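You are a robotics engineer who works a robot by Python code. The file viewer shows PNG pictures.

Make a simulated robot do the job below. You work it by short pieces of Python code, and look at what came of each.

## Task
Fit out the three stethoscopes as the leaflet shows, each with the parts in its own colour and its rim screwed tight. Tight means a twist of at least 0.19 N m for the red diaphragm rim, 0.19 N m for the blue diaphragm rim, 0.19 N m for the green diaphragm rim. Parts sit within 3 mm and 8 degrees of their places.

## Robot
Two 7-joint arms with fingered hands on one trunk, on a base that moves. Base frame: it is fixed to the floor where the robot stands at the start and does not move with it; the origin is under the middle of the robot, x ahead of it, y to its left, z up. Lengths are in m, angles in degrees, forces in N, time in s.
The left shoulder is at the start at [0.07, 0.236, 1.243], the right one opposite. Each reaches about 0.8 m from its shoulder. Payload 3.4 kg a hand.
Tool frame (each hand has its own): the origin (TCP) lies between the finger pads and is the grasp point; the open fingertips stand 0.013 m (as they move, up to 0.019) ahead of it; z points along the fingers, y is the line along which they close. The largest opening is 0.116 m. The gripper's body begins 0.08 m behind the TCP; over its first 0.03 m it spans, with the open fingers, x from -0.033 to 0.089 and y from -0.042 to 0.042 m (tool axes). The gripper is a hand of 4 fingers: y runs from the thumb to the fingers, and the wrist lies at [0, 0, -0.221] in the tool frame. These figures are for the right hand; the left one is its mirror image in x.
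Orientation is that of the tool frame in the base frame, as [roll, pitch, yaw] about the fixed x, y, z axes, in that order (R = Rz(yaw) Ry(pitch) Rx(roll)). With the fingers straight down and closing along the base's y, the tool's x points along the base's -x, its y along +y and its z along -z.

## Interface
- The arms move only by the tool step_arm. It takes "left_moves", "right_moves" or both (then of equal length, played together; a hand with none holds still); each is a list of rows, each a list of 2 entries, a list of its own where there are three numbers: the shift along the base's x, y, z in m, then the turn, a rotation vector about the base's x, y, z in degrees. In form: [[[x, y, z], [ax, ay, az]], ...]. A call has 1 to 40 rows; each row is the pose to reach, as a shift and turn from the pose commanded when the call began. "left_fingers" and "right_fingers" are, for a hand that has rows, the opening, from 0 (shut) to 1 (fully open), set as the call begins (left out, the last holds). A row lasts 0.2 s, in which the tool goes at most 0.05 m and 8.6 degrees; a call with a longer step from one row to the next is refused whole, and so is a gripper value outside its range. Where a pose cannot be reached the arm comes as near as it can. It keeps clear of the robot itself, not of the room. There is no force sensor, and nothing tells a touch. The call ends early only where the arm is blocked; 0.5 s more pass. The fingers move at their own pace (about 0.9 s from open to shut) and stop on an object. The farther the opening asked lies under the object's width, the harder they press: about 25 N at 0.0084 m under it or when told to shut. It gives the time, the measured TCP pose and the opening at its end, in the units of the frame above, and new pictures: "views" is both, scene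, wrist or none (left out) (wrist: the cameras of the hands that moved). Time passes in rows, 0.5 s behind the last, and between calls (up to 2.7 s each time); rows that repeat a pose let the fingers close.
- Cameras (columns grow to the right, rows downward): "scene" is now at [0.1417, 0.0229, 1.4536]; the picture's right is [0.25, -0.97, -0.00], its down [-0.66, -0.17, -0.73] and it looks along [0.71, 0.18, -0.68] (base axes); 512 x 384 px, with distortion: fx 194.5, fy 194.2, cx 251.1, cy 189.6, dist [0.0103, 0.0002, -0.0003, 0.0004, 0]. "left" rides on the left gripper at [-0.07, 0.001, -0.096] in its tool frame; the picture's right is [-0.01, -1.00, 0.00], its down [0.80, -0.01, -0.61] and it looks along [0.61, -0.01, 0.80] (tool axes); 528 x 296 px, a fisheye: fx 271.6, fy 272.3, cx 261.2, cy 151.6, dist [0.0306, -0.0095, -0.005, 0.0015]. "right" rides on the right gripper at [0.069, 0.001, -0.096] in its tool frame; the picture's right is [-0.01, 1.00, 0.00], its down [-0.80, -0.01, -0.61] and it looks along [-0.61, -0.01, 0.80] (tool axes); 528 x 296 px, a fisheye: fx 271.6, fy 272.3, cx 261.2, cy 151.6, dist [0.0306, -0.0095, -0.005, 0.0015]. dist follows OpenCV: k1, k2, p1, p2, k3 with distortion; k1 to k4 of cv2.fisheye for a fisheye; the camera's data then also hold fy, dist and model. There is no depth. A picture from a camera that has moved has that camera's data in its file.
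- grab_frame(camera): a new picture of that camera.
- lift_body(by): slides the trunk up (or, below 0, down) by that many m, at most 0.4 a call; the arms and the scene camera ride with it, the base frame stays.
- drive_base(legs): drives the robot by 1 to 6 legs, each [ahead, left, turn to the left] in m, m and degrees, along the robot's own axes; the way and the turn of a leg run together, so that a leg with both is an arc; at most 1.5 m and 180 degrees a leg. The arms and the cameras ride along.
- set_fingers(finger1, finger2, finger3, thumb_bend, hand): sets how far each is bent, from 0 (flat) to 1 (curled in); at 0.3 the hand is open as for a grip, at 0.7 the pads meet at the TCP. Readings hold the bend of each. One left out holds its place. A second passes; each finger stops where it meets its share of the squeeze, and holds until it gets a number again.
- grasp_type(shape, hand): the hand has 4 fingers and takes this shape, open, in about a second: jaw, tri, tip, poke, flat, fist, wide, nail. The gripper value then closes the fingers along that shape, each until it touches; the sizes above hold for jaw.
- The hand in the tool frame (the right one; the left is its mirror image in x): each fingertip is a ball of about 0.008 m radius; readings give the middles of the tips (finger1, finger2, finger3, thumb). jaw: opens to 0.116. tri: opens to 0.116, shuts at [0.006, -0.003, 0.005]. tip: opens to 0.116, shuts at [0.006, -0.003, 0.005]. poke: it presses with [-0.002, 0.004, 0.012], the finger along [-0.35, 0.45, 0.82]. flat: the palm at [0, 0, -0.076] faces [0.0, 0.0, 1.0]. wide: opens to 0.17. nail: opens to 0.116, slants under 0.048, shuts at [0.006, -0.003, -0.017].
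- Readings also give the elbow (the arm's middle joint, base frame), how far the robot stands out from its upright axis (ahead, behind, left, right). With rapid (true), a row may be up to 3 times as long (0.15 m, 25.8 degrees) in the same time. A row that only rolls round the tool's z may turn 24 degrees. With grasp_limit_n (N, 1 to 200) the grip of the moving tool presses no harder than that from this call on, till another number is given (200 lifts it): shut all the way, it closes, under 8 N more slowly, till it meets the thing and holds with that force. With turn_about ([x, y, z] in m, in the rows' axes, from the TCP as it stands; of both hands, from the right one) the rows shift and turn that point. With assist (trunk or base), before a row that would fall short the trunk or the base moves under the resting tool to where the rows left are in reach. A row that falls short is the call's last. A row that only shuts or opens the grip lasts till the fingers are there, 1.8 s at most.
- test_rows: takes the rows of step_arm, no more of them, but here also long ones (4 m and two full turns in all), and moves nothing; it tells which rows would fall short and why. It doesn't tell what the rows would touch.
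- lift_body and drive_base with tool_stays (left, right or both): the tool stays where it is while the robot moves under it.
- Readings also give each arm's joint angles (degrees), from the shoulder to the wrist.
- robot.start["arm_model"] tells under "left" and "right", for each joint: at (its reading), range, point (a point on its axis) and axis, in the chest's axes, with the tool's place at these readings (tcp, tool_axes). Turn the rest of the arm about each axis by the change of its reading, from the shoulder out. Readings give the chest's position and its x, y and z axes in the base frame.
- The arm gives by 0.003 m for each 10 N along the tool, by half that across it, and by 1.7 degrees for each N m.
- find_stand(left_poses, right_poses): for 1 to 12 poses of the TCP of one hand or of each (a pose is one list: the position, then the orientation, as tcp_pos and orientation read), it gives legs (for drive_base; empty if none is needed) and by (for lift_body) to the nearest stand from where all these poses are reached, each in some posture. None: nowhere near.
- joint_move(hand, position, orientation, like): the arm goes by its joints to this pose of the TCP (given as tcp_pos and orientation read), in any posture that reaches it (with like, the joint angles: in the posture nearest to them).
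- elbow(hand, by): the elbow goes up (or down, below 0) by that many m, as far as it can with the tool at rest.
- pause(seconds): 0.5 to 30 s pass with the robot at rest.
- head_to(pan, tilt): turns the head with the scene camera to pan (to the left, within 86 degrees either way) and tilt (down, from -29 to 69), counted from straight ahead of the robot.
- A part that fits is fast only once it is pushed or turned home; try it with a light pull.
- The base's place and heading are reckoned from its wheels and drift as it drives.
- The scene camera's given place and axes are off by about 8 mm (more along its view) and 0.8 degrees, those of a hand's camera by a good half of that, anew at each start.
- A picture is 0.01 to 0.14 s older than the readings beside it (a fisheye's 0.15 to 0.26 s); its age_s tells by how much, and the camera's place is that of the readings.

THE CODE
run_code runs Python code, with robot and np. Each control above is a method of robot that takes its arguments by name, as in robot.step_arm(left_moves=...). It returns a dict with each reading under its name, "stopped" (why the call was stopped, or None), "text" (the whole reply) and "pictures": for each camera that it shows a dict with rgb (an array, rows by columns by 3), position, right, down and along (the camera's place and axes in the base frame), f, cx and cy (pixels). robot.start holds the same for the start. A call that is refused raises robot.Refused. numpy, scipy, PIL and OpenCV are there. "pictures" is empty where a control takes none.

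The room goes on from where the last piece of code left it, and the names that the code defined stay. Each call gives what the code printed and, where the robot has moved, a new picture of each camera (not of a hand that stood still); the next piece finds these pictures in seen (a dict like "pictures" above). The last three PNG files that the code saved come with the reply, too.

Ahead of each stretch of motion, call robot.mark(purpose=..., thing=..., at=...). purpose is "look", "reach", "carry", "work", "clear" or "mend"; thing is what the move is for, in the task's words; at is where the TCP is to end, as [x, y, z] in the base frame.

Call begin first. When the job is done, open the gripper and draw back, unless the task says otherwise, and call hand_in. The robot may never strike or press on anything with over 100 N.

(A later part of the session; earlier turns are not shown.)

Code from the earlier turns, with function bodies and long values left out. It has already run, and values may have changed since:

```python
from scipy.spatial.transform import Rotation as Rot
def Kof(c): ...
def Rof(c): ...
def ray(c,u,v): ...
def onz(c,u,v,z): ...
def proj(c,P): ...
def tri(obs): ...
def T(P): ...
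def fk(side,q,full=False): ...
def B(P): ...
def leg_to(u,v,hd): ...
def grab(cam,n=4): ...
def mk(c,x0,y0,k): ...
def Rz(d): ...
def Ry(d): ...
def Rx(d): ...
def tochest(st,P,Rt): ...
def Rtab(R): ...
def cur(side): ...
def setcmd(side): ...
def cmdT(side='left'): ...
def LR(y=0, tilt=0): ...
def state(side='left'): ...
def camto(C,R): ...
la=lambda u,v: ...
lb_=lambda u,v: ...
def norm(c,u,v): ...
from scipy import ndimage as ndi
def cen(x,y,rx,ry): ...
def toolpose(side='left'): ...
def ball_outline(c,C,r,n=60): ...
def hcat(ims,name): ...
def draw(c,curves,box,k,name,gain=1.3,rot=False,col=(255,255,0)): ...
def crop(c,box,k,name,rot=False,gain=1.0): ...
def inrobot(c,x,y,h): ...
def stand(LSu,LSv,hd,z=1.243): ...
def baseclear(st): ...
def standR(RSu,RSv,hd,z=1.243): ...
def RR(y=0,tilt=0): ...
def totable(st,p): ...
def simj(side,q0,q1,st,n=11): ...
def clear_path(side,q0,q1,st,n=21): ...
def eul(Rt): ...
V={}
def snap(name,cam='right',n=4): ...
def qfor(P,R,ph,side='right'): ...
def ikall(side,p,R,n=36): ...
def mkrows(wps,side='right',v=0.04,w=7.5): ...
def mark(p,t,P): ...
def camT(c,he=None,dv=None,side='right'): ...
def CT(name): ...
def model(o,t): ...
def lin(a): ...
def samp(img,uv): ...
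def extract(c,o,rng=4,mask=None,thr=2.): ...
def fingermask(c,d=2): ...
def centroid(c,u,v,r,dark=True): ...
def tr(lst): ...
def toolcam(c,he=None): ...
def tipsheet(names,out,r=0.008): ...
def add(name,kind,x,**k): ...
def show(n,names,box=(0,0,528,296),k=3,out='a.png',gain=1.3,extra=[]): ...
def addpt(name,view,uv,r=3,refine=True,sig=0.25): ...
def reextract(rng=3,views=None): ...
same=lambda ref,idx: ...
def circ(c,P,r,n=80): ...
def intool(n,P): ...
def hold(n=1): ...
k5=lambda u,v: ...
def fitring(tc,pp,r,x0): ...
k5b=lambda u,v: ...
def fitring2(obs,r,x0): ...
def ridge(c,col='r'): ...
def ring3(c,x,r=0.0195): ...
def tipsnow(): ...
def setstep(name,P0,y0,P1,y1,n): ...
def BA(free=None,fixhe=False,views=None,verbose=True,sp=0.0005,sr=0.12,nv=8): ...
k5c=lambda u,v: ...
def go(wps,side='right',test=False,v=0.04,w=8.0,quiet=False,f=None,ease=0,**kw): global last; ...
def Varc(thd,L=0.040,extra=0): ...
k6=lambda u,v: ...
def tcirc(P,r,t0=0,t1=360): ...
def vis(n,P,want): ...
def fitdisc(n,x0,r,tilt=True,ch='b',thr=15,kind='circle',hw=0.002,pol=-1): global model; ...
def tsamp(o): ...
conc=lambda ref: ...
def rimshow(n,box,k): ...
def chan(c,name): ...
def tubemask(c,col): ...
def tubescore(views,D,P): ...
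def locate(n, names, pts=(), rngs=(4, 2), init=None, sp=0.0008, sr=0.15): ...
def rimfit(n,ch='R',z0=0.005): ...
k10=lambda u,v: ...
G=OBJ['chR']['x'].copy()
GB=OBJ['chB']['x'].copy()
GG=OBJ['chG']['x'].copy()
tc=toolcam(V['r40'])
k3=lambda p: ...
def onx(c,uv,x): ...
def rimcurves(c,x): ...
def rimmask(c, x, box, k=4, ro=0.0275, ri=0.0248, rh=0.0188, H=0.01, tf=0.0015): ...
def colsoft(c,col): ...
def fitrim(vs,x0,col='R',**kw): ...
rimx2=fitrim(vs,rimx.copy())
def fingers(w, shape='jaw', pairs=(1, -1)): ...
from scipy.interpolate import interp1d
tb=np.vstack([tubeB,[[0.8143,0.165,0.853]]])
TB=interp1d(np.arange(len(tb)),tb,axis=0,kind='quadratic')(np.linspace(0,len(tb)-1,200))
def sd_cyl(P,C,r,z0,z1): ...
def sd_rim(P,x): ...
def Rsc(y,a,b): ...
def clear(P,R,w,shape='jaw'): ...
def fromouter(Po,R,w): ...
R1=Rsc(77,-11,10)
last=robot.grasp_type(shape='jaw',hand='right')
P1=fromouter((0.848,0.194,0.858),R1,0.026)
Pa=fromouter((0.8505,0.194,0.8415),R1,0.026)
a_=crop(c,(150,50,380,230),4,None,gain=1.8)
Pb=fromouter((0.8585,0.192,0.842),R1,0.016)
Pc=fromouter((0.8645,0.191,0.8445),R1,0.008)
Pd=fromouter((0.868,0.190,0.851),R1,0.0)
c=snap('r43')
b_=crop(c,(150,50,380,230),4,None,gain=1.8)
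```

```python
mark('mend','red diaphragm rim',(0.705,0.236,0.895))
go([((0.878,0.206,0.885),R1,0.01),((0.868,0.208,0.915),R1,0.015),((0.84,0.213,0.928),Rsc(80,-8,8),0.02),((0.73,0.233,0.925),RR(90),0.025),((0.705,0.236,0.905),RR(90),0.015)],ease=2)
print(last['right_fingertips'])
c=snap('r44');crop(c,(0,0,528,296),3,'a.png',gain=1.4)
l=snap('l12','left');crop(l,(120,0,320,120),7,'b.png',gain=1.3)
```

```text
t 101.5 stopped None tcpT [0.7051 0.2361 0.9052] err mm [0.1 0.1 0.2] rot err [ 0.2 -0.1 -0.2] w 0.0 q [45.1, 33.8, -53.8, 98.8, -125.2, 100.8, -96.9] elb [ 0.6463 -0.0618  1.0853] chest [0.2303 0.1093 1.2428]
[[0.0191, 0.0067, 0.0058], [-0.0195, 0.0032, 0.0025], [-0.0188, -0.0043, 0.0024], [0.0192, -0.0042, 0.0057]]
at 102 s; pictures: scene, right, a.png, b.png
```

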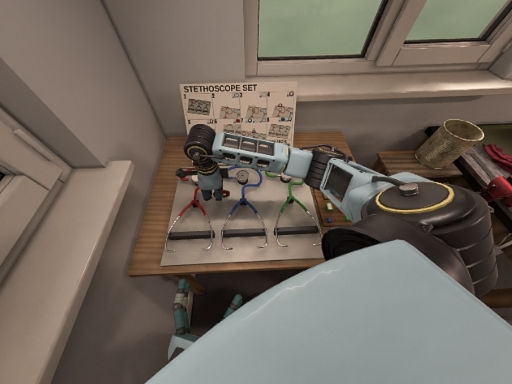

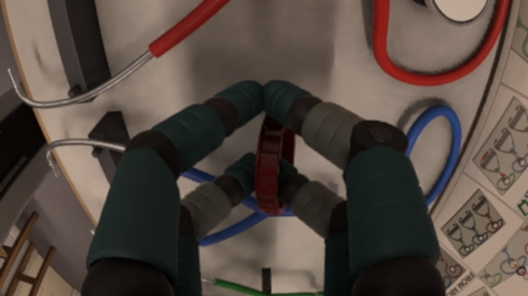

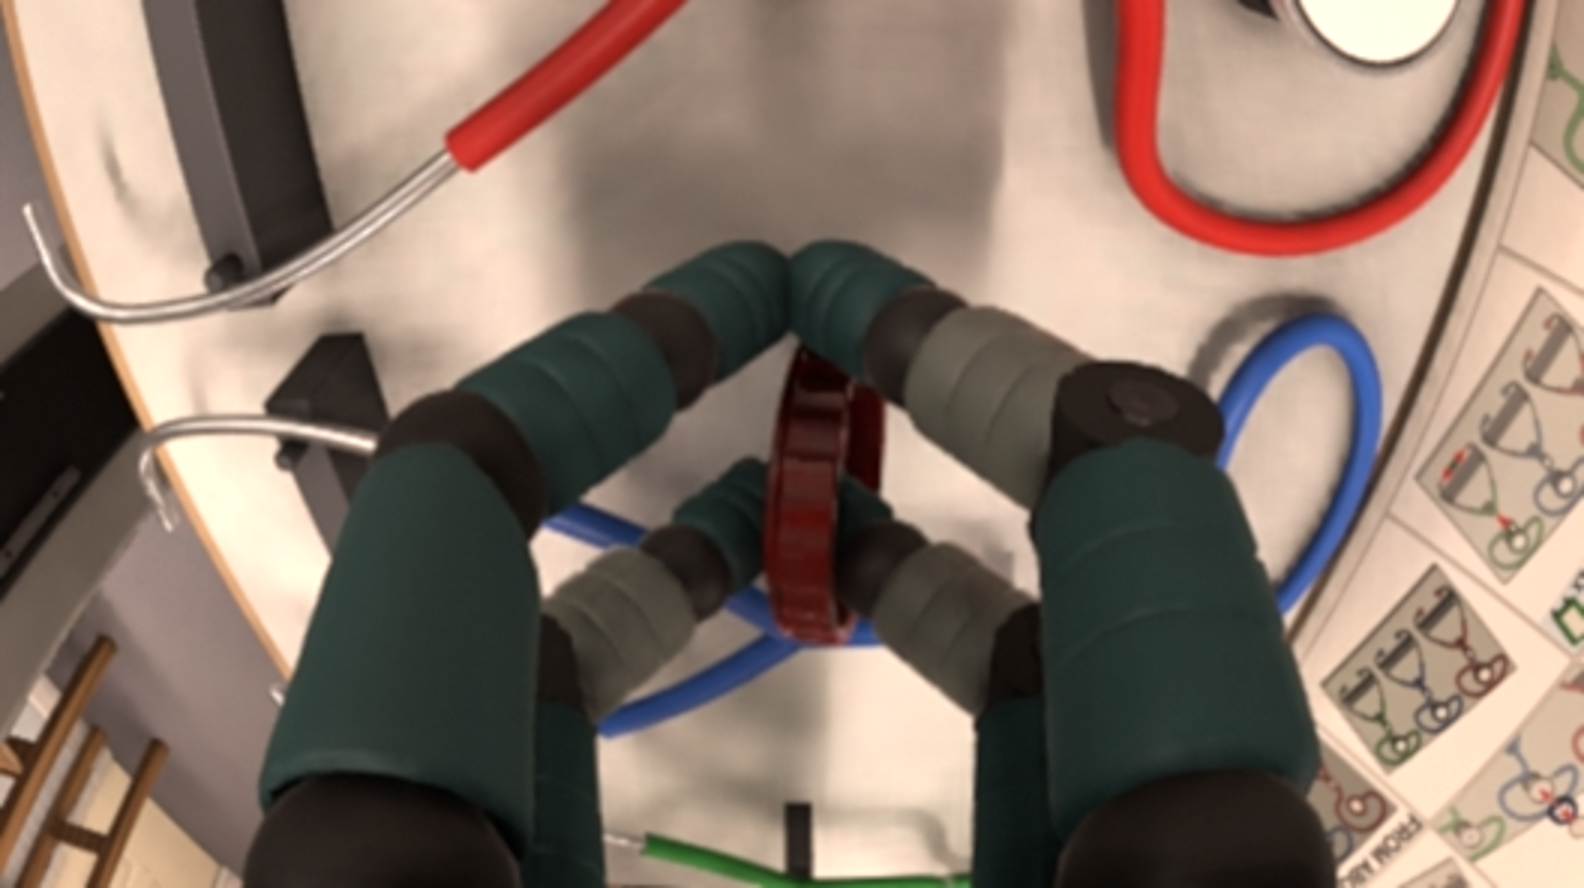

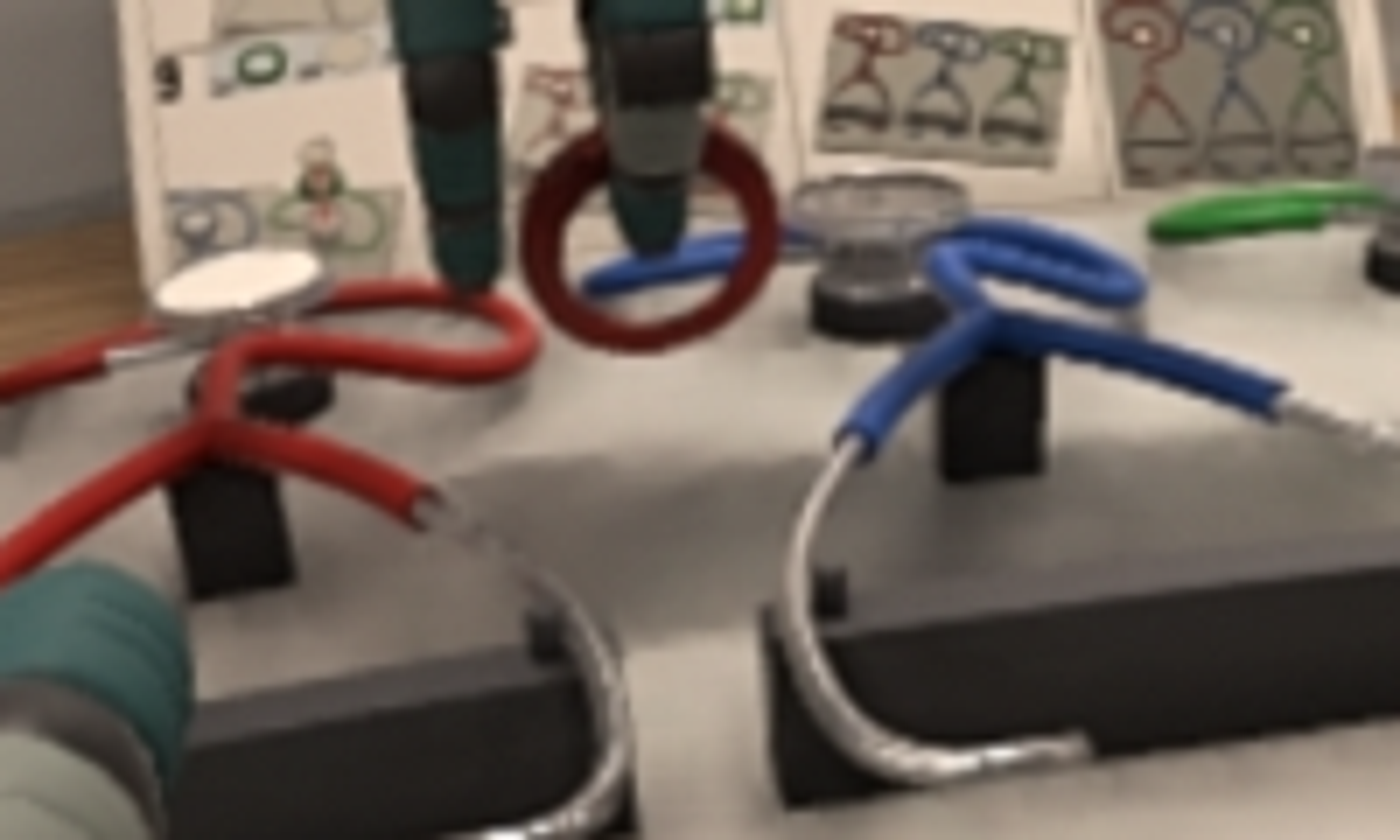

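```python
c=CT('r44')
for nm,p,z in [('red br end',(458,152),.868),('red br',(660,0),.868),('red loop',(1140,5),.862),('red loop',(1140,150),.856),('red loop',(1190,212),.852),('red loop',(1280,238),.848),('blue br',(550,518),.868),('blue br',(740,600),.868),('ear',(28,208),.868)]:
    print(nm,np.round(onz(c,*k3(p),z),4))
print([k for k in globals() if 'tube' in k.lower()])
```

```text
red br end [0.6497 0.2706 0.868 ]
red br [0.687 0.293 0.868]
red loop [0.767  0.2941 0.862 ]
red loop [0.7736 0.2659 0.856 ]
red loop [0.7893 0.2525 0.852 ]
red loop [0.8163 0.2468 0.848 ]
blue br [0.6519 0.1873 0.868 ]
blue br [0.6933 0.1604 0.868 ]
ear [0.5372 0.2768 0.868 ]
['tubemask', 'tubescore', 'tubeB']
at 102 s; pictures: none, as the robot has not moved
```

```python
mark('mend','red diaphragm rim',(0.735,0.224,0.845))
R9=RR(90)
go([((0.688,0.225,0.880),R9,0.015),((0.684,0.224,0.858),R9,0.008),((0.688,0.224,0.852),R9,0.005),((0.705,0.224,0.847),R9,0.006),((0.728,0.224,0.8445),R9,0.006)],ease=1)
c=snap('r45');crop(c,(100,40,430,260),4,'a.png',gain=1.6)
l=snap('l13','left');crop(l,(150,10,300,110),7,'b.png',gain=1.5)
```

```text
t 105.8 stopped None tcpT [0.7258 0.2238 0.8478] err mm [-2.2 -0.2  3.3] rot err [-0.1 -0.1 -0.2] w 0.0 q [42.5, 34.4, -56.8, 90.6, -127.4, 91.6, -102.3] elb [ 0.6381 -0.0665  1.0792] chest [0.2305 0.1092 1.2437]
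at 106 s; pictures: scene, right, a.png, b.png
```

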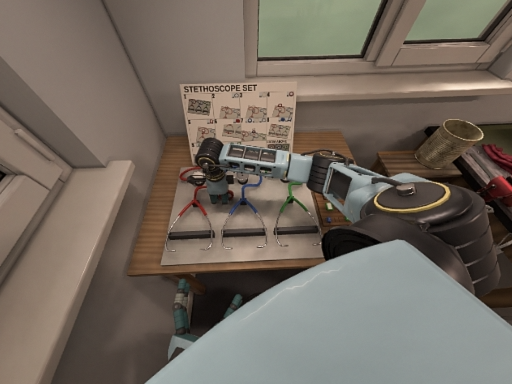

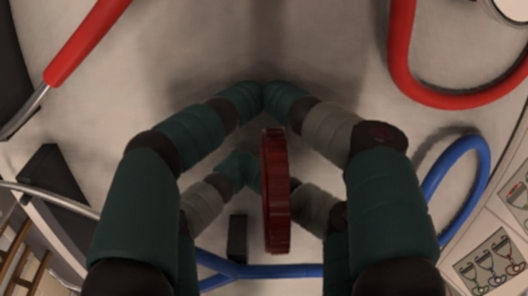

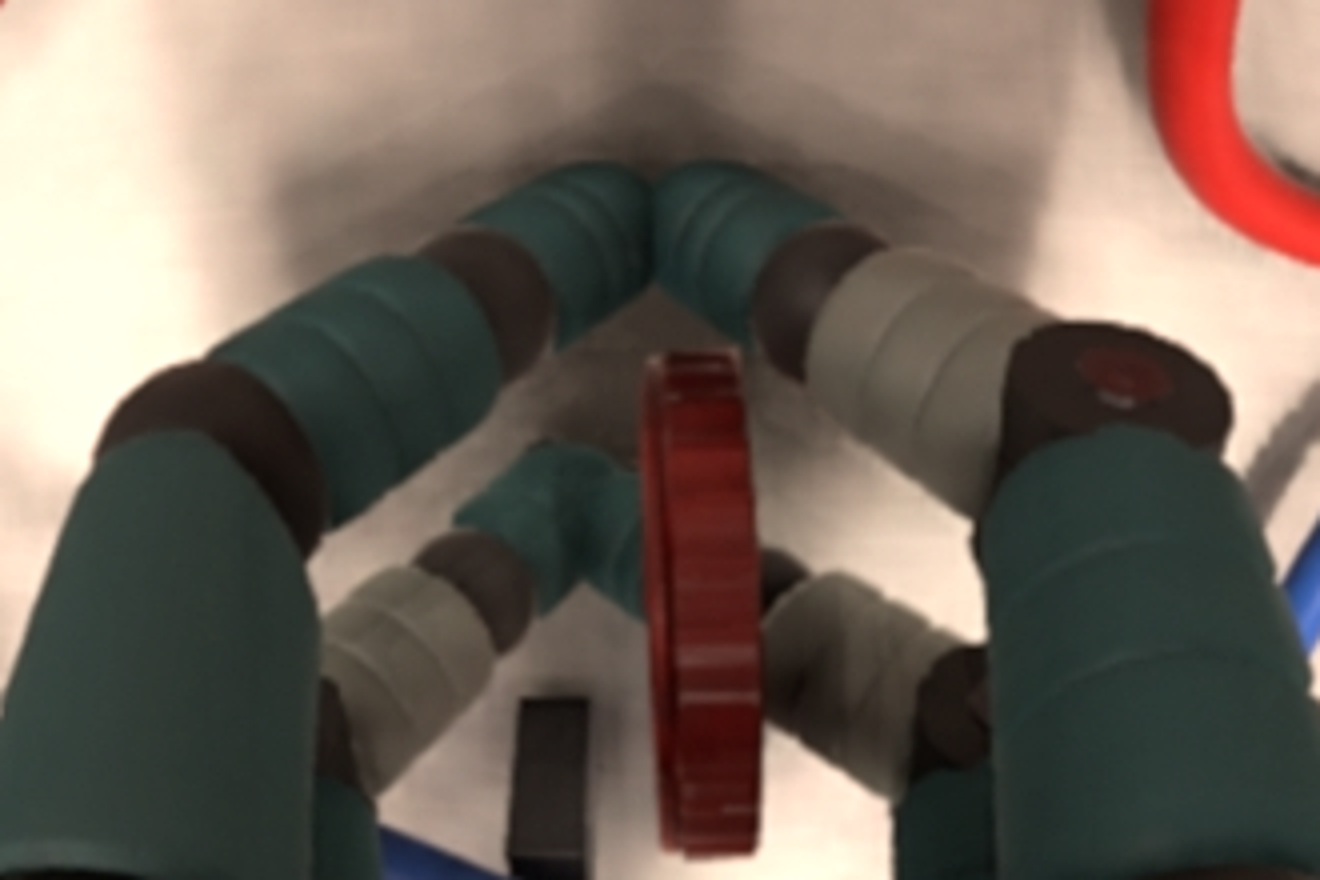

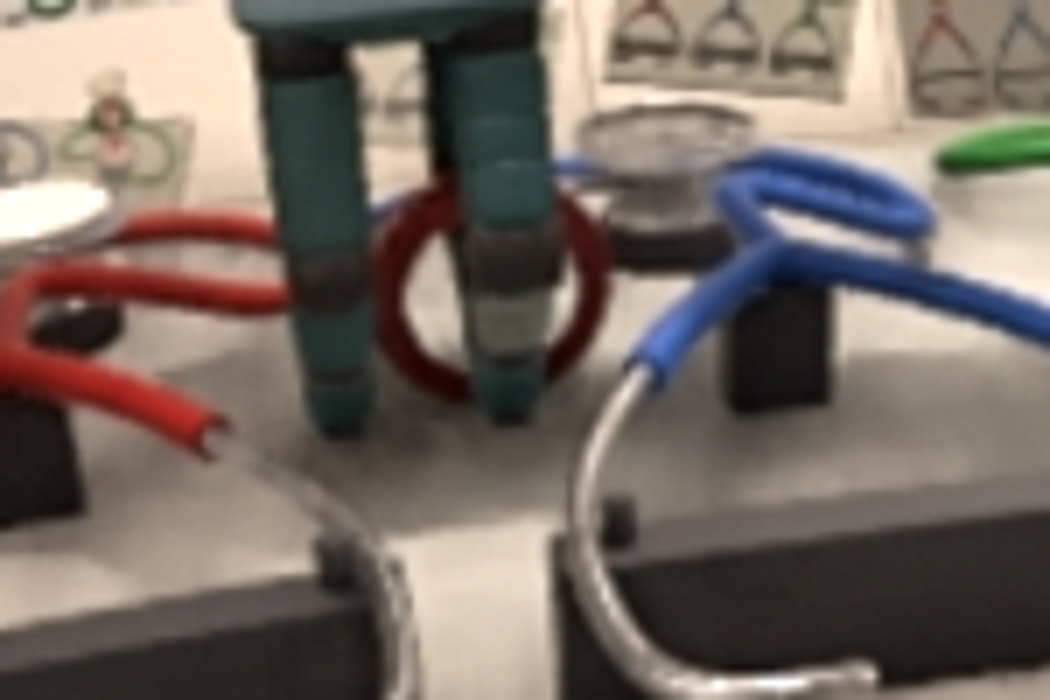

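```python
print(last['right_fingertips'])
go([((0.727,0.224,0.856),R9,0.004),((0.722,0.224,0.872),R9,0.008),((0.690,0.224,0.872),R9,0.016),((0.686,0.224,0.866),R9,0.006)],ease=2)
print(last['right_fingertips'])
c=snap('r46');crop(c,(100,40,430,260),4,'a.png',gain=1.6)
l=snap('l14','left');crop(l,(150,10,300,110),7,'b.png',gain=1.5)
```

```text
[[0.0191, 0.0067, 0.0058], [-0.0194, -0.0028, -0.0001], [-0.019, -0.0103, 0.0055], [0.0192, -0.0042, 0.0057]]
t 108.6 stopped None tcpT [0.6855 0.2228 0.866 ] err mm [-0.5 -1.2  0. ] rot err [-0.  -0.  -0.3] w 0.0 q [40.2, 35.8, -56.3, 101.1, -128.0, 95.9, -95.3] elb [ 0.6333 -0.0769  1.0727] chest [0.2301 0.1089 1.2434]
[[0.0191, 0.0067, 0.0058], [-0.0189, 0.0057, 0.0048], [-0.019, -0.0055, 0.0028], [0.0192, -0.0042, 0.0057]]
at 109 s; pictures: scene, right, a.png, b.png
```

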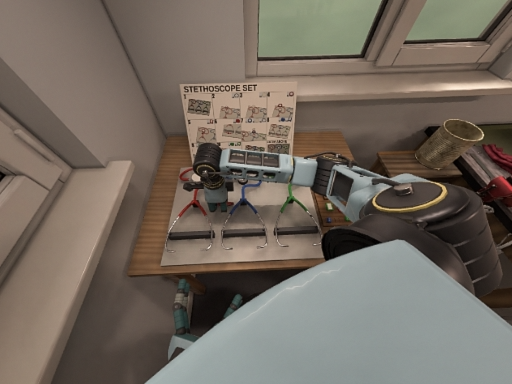

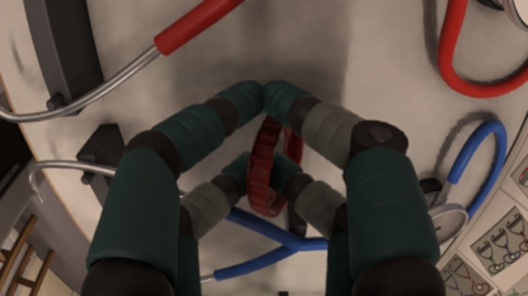

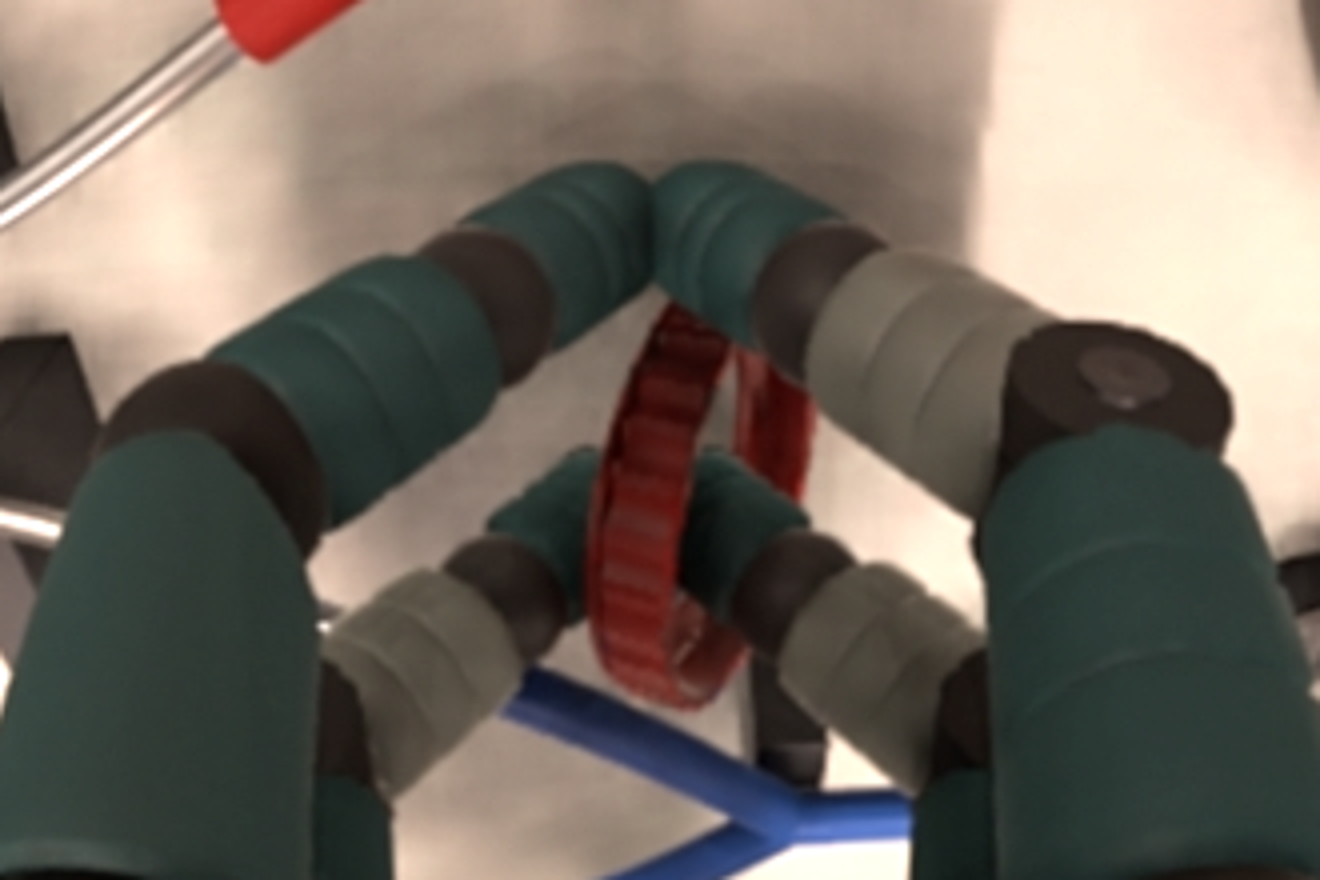

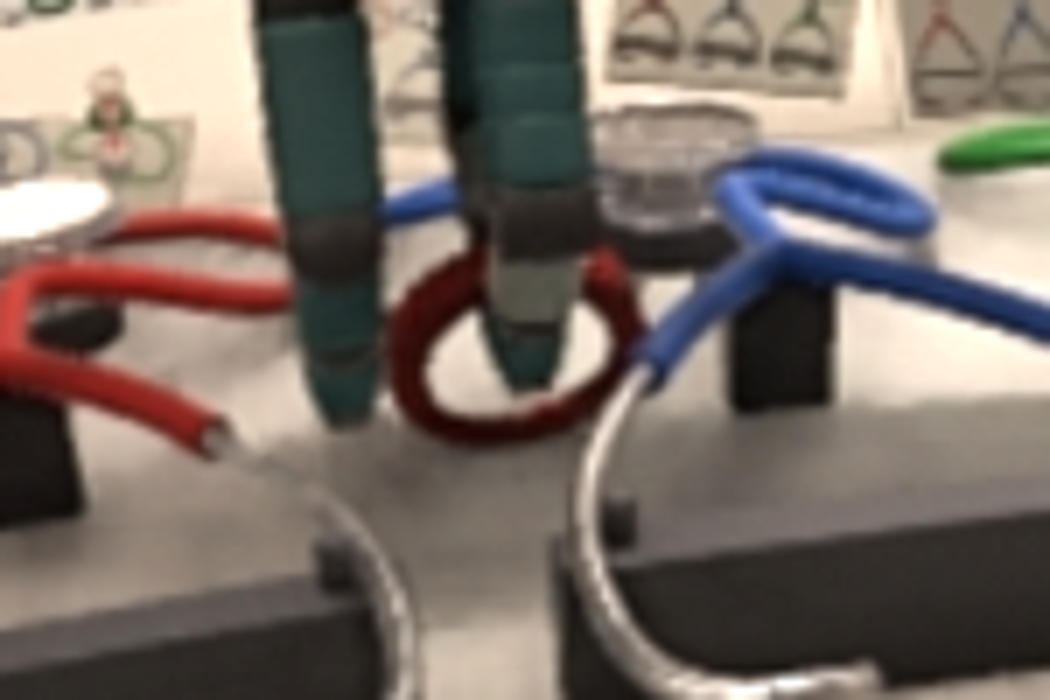

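```python
def fitrim(vs,x0,col='R',Rb=None,**kw):
    data=[]
    for c,box in vs:
        s_=colsoft(c,col)[box[1]:box[3],box[0]:box[2]];m=~fingermask(c,1)[box[1]:box[3],box[0]:box[2]];data.append((c,box,s_,m))
    Rb=Rot.from_rotvec([x0[3],x0[4],0]).as_matrix() if Rb is None else Rb
    def mk(y):
        R=Rb@Rot.from_rotvec([y[3]*.03,y[4]*.03,0]).as_matrix();return [*(np.array(x0[:3])+y[:3]*1e-3),R]
    def res(y): return np.concatenate([((ndi.gaussian_filter(rimmask(c,mk(y),box,**kw),0.7)-s_)*m).ravel() for c,box,s_,m in data])
    y=np.zeros(5)
    for it in range(25):
        r0=res(y);J=np.stack([(res(y+0.3*e)-res(y-0.3*e))/0.6 for e in np.eye(5)],1);d=-np.linalg.solve(J.T@J+1e-1*np.eye(5),J.T@r0);y=y+np.clip(d,-2,2)
        if np.abs(d).max()<0.03: break
    x=mk(y);n=x[3][:,2];ax=np.cross([0,0,1],n);ang=np.arccos(n[2]);rv=ax/max(np.linalg.norm(ax),1e-9)*ang
    x=np.r_[x[:3],rv[:2]];print('rim',np.round(x,4),'n',np.round(n,3),'cost',round((res(y)**2).sum(),1));return x
def rimlow(x):
    R=Rot.from_rotvec([x[3],x[4],0]).as_matrix();t=np.linspace(0,2*np.pi,360);o=[]
    for r,z in ((.0275,0),(.0275,-.0085)):
        X=x[:3]+np.stack([r*np.cos(t),r*np.sin(t),z+0*t],1)@R.T;o.append((np.round(X[X[:,2].argmin()],4),np.round(X[X[:,2].argmax()],4)))
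    return o
c=CT('r46');x=fitrim([(c,(235,105,315,225))],np.array([0.697,0.205,0.853,0.0,1.1]))
print(rimlow(x))
draw(c,rimcurves(c,x),(200,80,360,240),6,'a.png',gain=1.6)
```

```text
rim [ 0.6989  0.1942  0.8482 -0.097   1.1298] n [0.903 0.078 0.423] cost 781.0
[(array([0.7105, 0.1952, 0.8233]), array([0.6873, 0.1934, 0.8731])), (array([0.7028, 0.1946, 0.8197]), array([0.6796, 0.1927, 0.8695]))]
at 109 s; pictures: a.png
```

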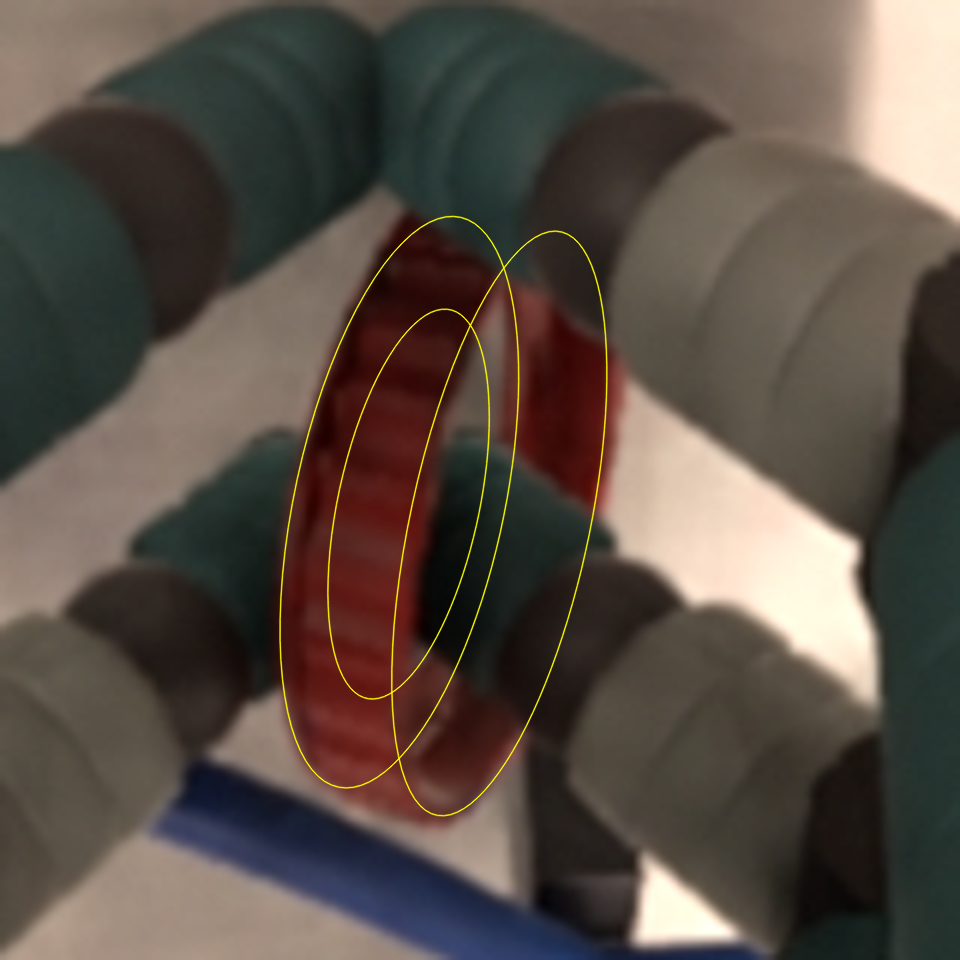

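```python
go([((0.706,0.222,0.864),R9,0.006),((0.722,0.221,0.862),R9,0.006),((0.733,0.220,0.858),R9,0.005)],ease=1)
print(last['right_fingertips'])
c=snap('r47');crop(c,(100,40,430,260),4,'a.png',gain=1.6)
l=snap('l15','left');crop(l,(150,10,300,110),7,'b.png',gain=1.5)
```

```text
t 111.1 stopped None tcpT [0.7329 0.2204 0.8585] err mm [-0.1  0.4  0.5] rot err [ 0.1 -0.   0. ] w 0.0 q [43.1, 35.5, -55.7, 91.5, -126.5, 92.8, -103.1] elb [ 0.6409 -0.0722  1.0828] chest [0.2303 0.1089 1.2434]
[[0.0191, 0.0067, 0.0058], [-0.0189, 0.0057, 0.0048], [-0.019, -0.0055, 0.0028], [0.0192, -0.0042, 0.0057]]
at 111 s; pictures: scene, right, a.png, b.png
```

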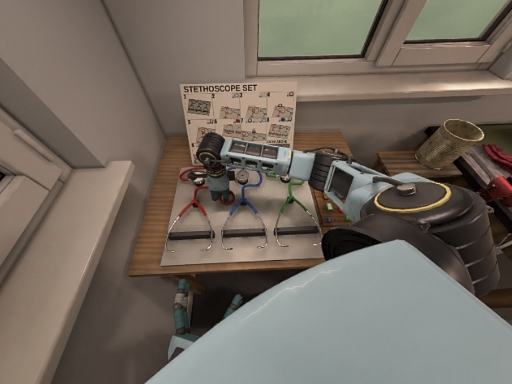

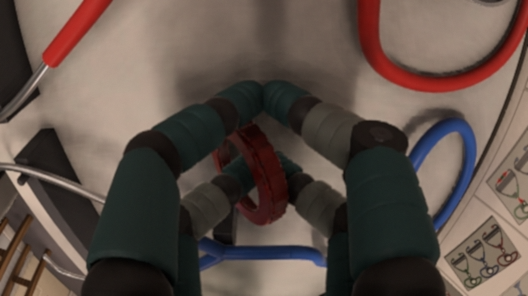

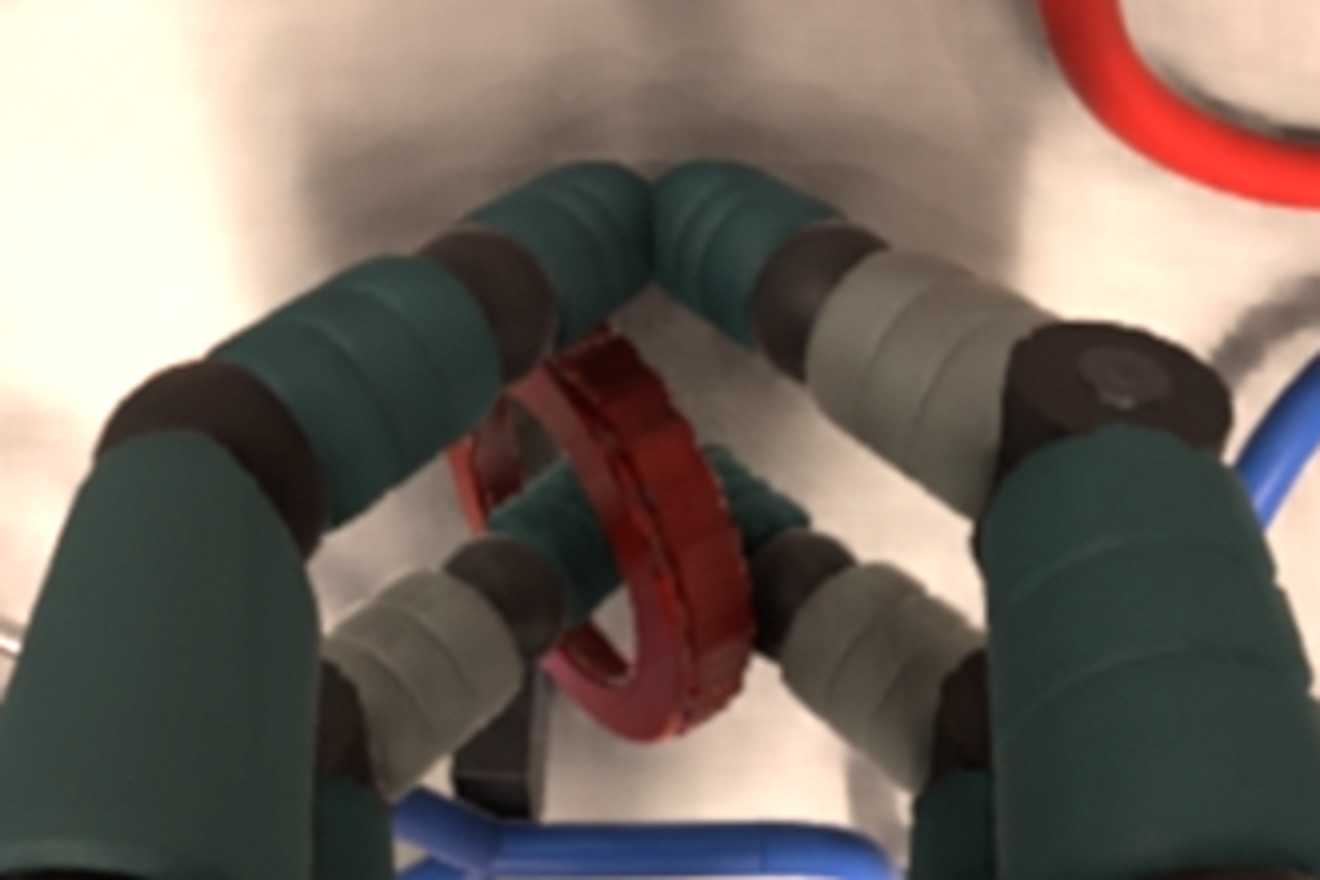

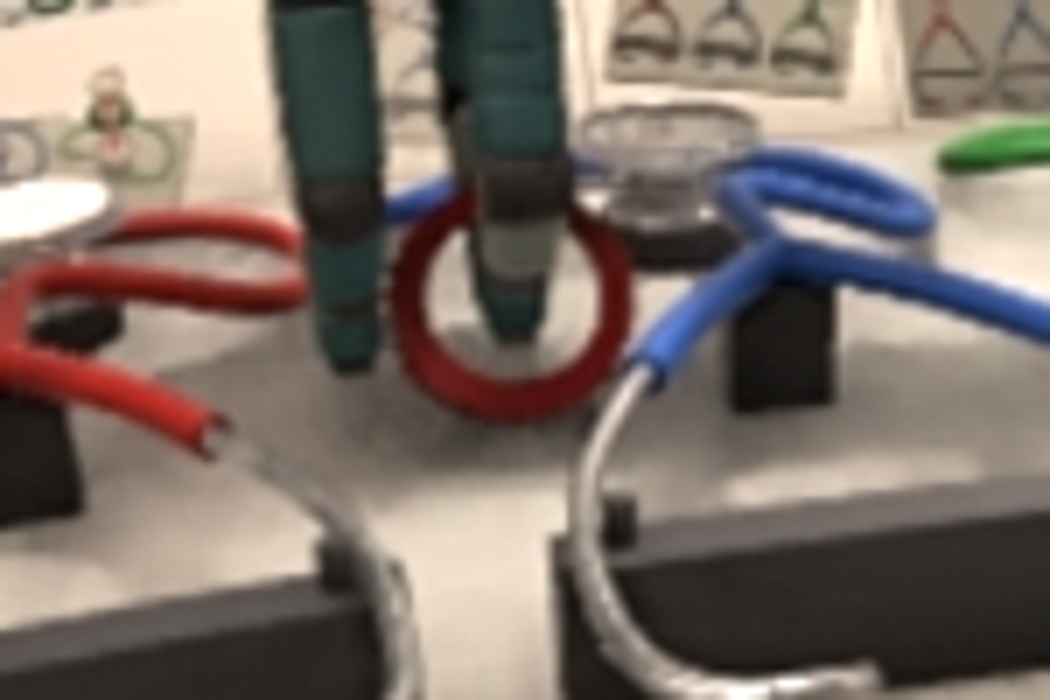

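```python
go([((0.741,0.219,0.852),R9,0.005),((0.747,0.219,0.846),R9,0.004)])
go([((0.755,0.219,0.8455),R9,0.002)],f=0.028/0.116,ease=2)
print(last['right_fingertips'])
c=snap('r48');crop(c,(100,40,430,260),4,'a.png',gain=1.6)
```

```text
t 113.0 stopped None tcpT [0.7463 0.2201 0.8462] err mm [-0.7  1.1  0.2] rot err [ 0.2 -0.1 -0.2] w 0.0 q [43.5, 34.8, -56.2, 87.2, -126.7, 90.5, -105.7] elb [ 0.6407 -0.0673  1.0811] chest [0.2302 0.1087 1.2434]
t 114.4 stopped None tcpT [0.7542 0.2188 0.8456] err mm [-0.8 -0.2  0.1] rot err [ 0.2 -0.  -0.2] w 0.0276 q [44.2, 34.4, -56.1, 85.4, -126.5, 90.2, -107.0] elb [ 0.6414 -0.0633  1.0819] chest [0.2304 0.1089 1.2434]
[[0.0187, 0.0217, 0.0046], [-0.0196, 0.0215, 0.0044], [-0.0185, -0.0221, 0.0051], [0.0192, -0.0222, 0.0048]]
at 114 s; pictures: scene, right, a.png
```

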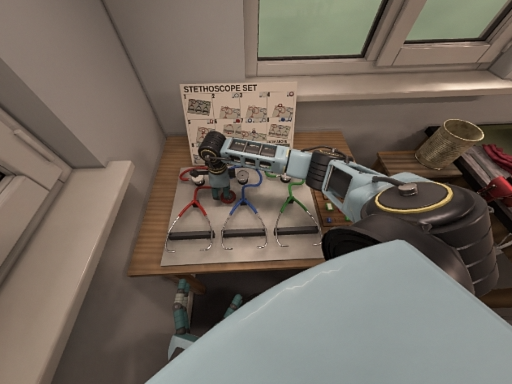

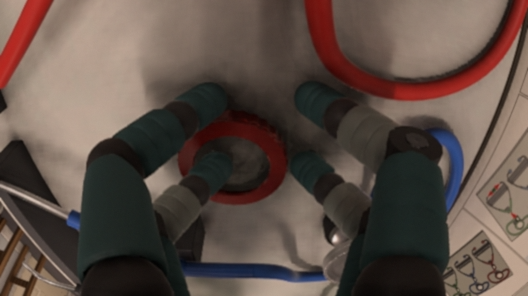

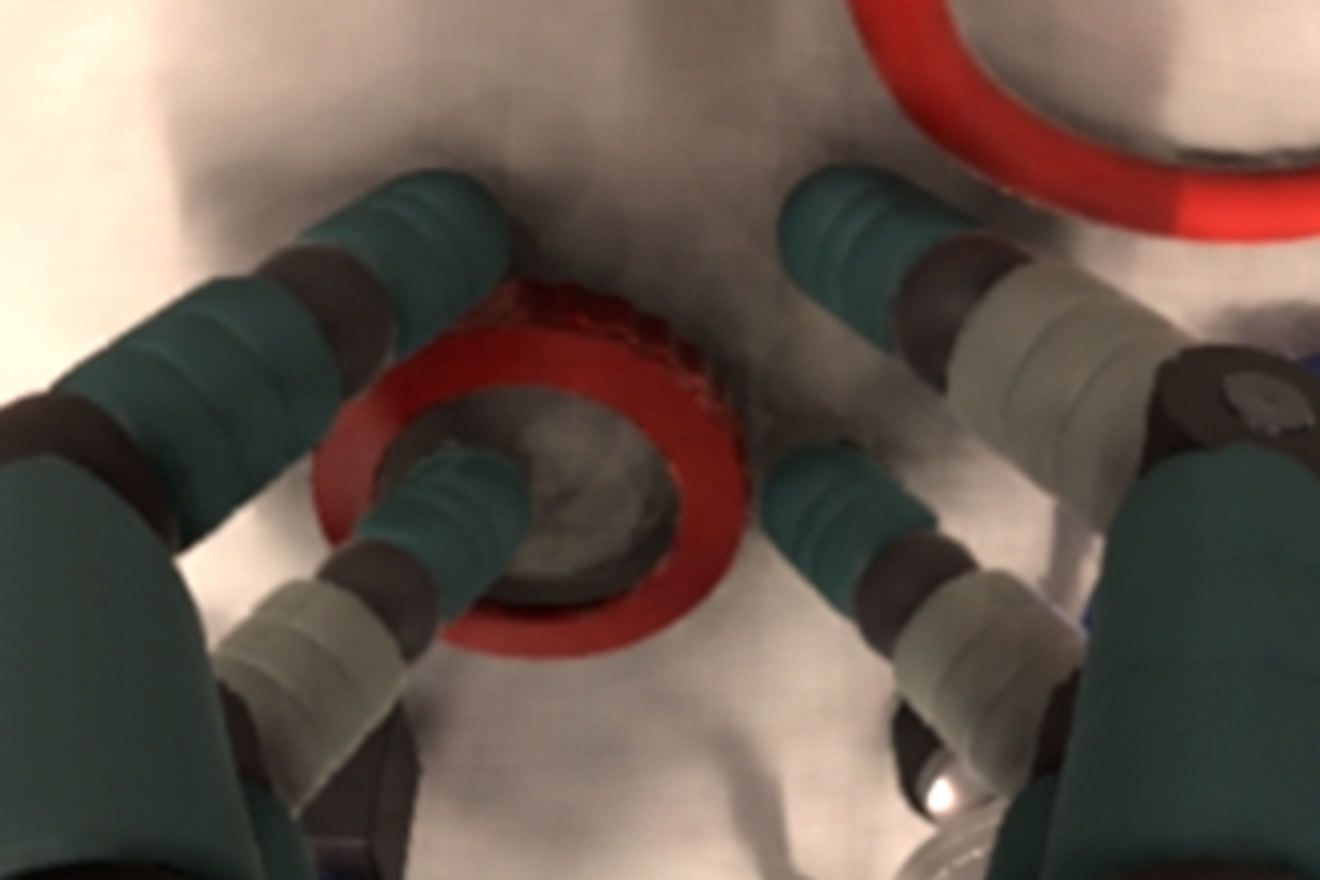

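```python
c=CT('r48')
x,cv=rimfit('r48',z0=0.009) if False else (None,None)
xt=intool('r48',(0.737,0.202,0.837));print(xt)
x,cv=fitdisc('r48',xt,0.0188,ch='R',thr=4,pol=1)
def fromtool(n,p):
    c=CT(n);tc=toolcam(V[n]);return Rof(c).T@(Rof(tc)@(np.array(p)-tc['position']))+c['position']
print(fromtool('r48',x[:3]))
ims=[]
for n,box in (('r40',(185,170,235,220)),('r40',(295,170,345,220)),('r48',(190,140,240,190)),('r48',(285,140,335,190))):
    ims.append(draw(V[n],[ball_outline(tc,t,0.008) for t in V[n]['tips']],box,9,None,gain=3.0))
hcat(ims,'a.png')
draw(V['r48'],[cv],(150,80,330,220),6,'b.png',gain=1.6)
```

```text
[-0.0185 -0.0166  0.009 ]
disc in tool [-17.7 -14.1   5.8] tilt [-1.6  3.4] n 40 rms 0.16
[0.7395 0.2028 0.8402]
at 114 s; pictures: a.png, b.png
```

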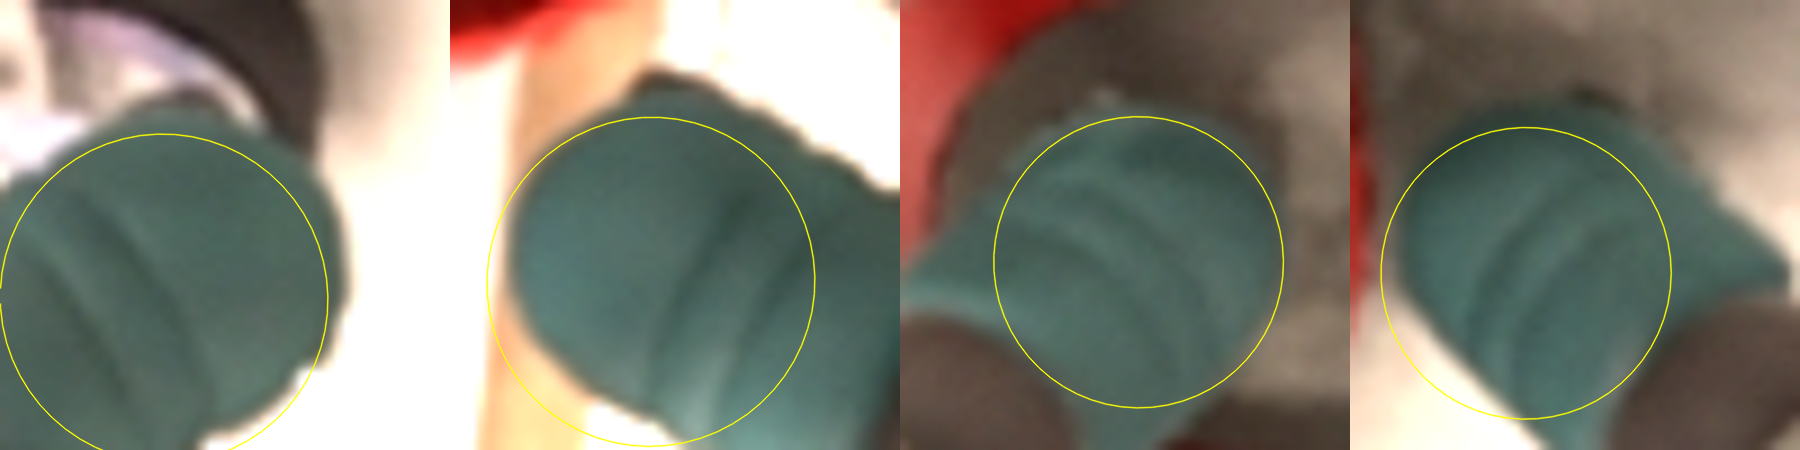

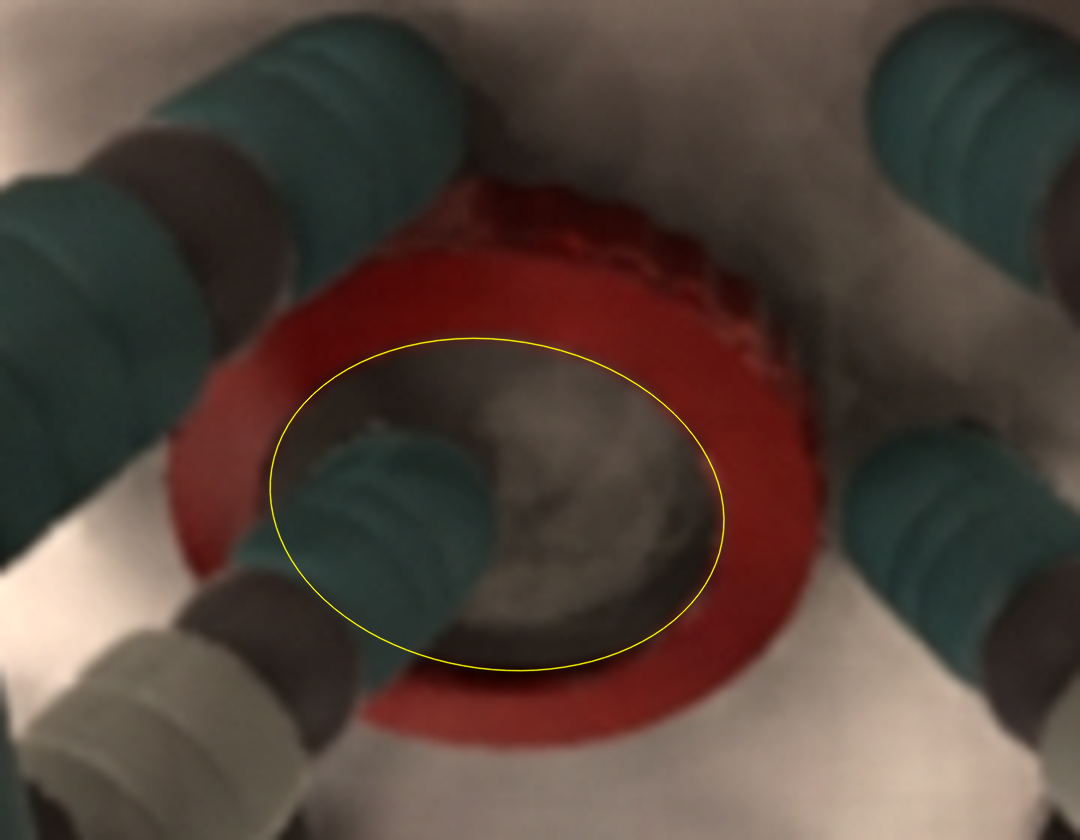

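```python
rel=np.array([(-0.106,0,0.868),(-0.085,0,0.868),(-0.063,0,0.868),(-0.052,-0.005,0.866),(-0.0473,-0.018,0.862),(-0.0407,-0.046,0.856),(-0.025,-0.060,0.852),(0.002,-0.0655,0.848),(0.04,-0.058,0.841),(0.062,-0.036,0.837)]+[(p[0]-GB[0],p[1]-GB[1],p[2]) for p in tb])
REL=interp1d(np.arange(len(rel)),rel,axis=0,kind='quadratic')(np.linspace(0,len(rel)-1,400))
br=[np.linspace((-0.106,0,0.868),(-0.164,s_*0.042,0.868),50) for s_ in (1,-1)]
REL=np.vstack([REL]+br)
ALLT=np.vstack([REL+[g[0],g[1],0] for g in (G,GB,GG)])
def clear2(P,R,w,shape='jaw',floor=.827):
    S=fingers(w,shape);X=np.array(P)+S[:,:3]@R.T;r=S[:,3];o={}
    o['tube']=np.linalg.norm(X[:,None]-ALLT[None],axis=2).min(1)-.0045-r
    o['chest']=np.min([sd_cyl(X,g,.0248,.856,.868) for g in (G,GB,GG)],0)-r
    o['plate']=X[:,2]-floor-r
    return {k:(round(float(v.min())*1e3,1),tuple(S[v.argmin(),4:].astype(int).tolist())) for k,v in o.items()}
for y in (60,70,80,90,100): print(y,clear2((0.7385,0.2015,0.842),RR(y),0.050))
for y in range(0,180,15): print(y,clear2((G[0],G[1],0.874),RR(y),0.043))
c=CT('r44');draw(c,[proj(c,REL[:400]+[g[0],g[1],0]) for g in (G,GB)]+[proj(c,b_+[g[0],g[1],0]) for b_ in br for g in (G,GB)],(0,0,528,296),3,'a.png')
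c=CT('r39');draw(c,[proj(c,REL[:400]+[g[0],g[1],0]) for g in (G,GB)]+[proj(c,b_+[g[0],g[1],0]) for b_ in br for g in (G,GB)],(0,0,528,296),3,'b.png')
```

```text
60 {'tube': (8.3, (-1, 1)), 'chest': (4.7, (-1, 1)), 'plate': (-1.0, (1, 1))}
70 {'tube': (12.0, (1, 1)), 'chest': (2.3, (-1, 1)), 'plate': (-1.0, (1, 1))}
80 {'tube': (8.4, (-1, -1)), 'chest': (3.8, (-1, 1)), 'plate': (-1.0, (1, 1))}
90 {'tube': (2.2, (-1, -1)), 'chest': (8.9, (-1, 1)), 'plate': (-1.0, (1, 1))}
100 {'tube': (-2.6, (-1, -1)), 'chest': (16.8, (-1, 1)), 'plate': (-1.0, (1, 1))}
0 {'tube': (8.4, (-1, -1)), 'chest': (2.3, (1, -1)), 'plate': (31.0, (1, 1))}
15 {'tube': (3.8, (1, -1)), 'chest': (2.3, (1, 1)), 'plate': (31.0, (1, 1))}
30 {'tube': (-0.7, (1, -1)), 'chest': (2.3, (1, 1)), 'plate': (31.0, (1, 1))}
45 {'tube': (0.9, (1, -1)), 'chest': (2.3, (1, 1)), 'plate': (31.0, (1, 1))}
60 {'tube': (4.1, (-1, -1)), 'chest': (2.3, (1, 1)), 'plate': (31.0, (1, 1))}
75 {'tube': (3.5, (-1, -1)), 'chest': (2.3, (1, -1)), 'plate': (31.0, (1, 1))}
90 {'tube': (6.2, (-1, -1)), 'chest': (2.3, (1, 1)), 'plate': (31.0, (1, 1))}
105 {'tube': (10.0, (1, -1)), 'chest': (2.3, (1, -1)), 'plate': (31.0, (1, 1))}
120 {'tube': (4.5, (1, -1)), 'chest': (2.3, (1, -1)), 'plate': (31.0, (1, 1))}
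135 {'tube': (3.2, (1, -1)), 'chest': (2.3, (1, -1)), 'plate': (31.0, (1, 1))}
150 {'tube': (-0.5, (1, 1)), 'chest': (2.3, (1, -1)), 'plate': (31.0, (1, 1))}
165 {'tube': (1.2, (1, 1)), 'chest': (2.3, (1, -1)), 'plate': (31.0, (1, 1))}
at 114 s; pictures: a.png, b.png
```

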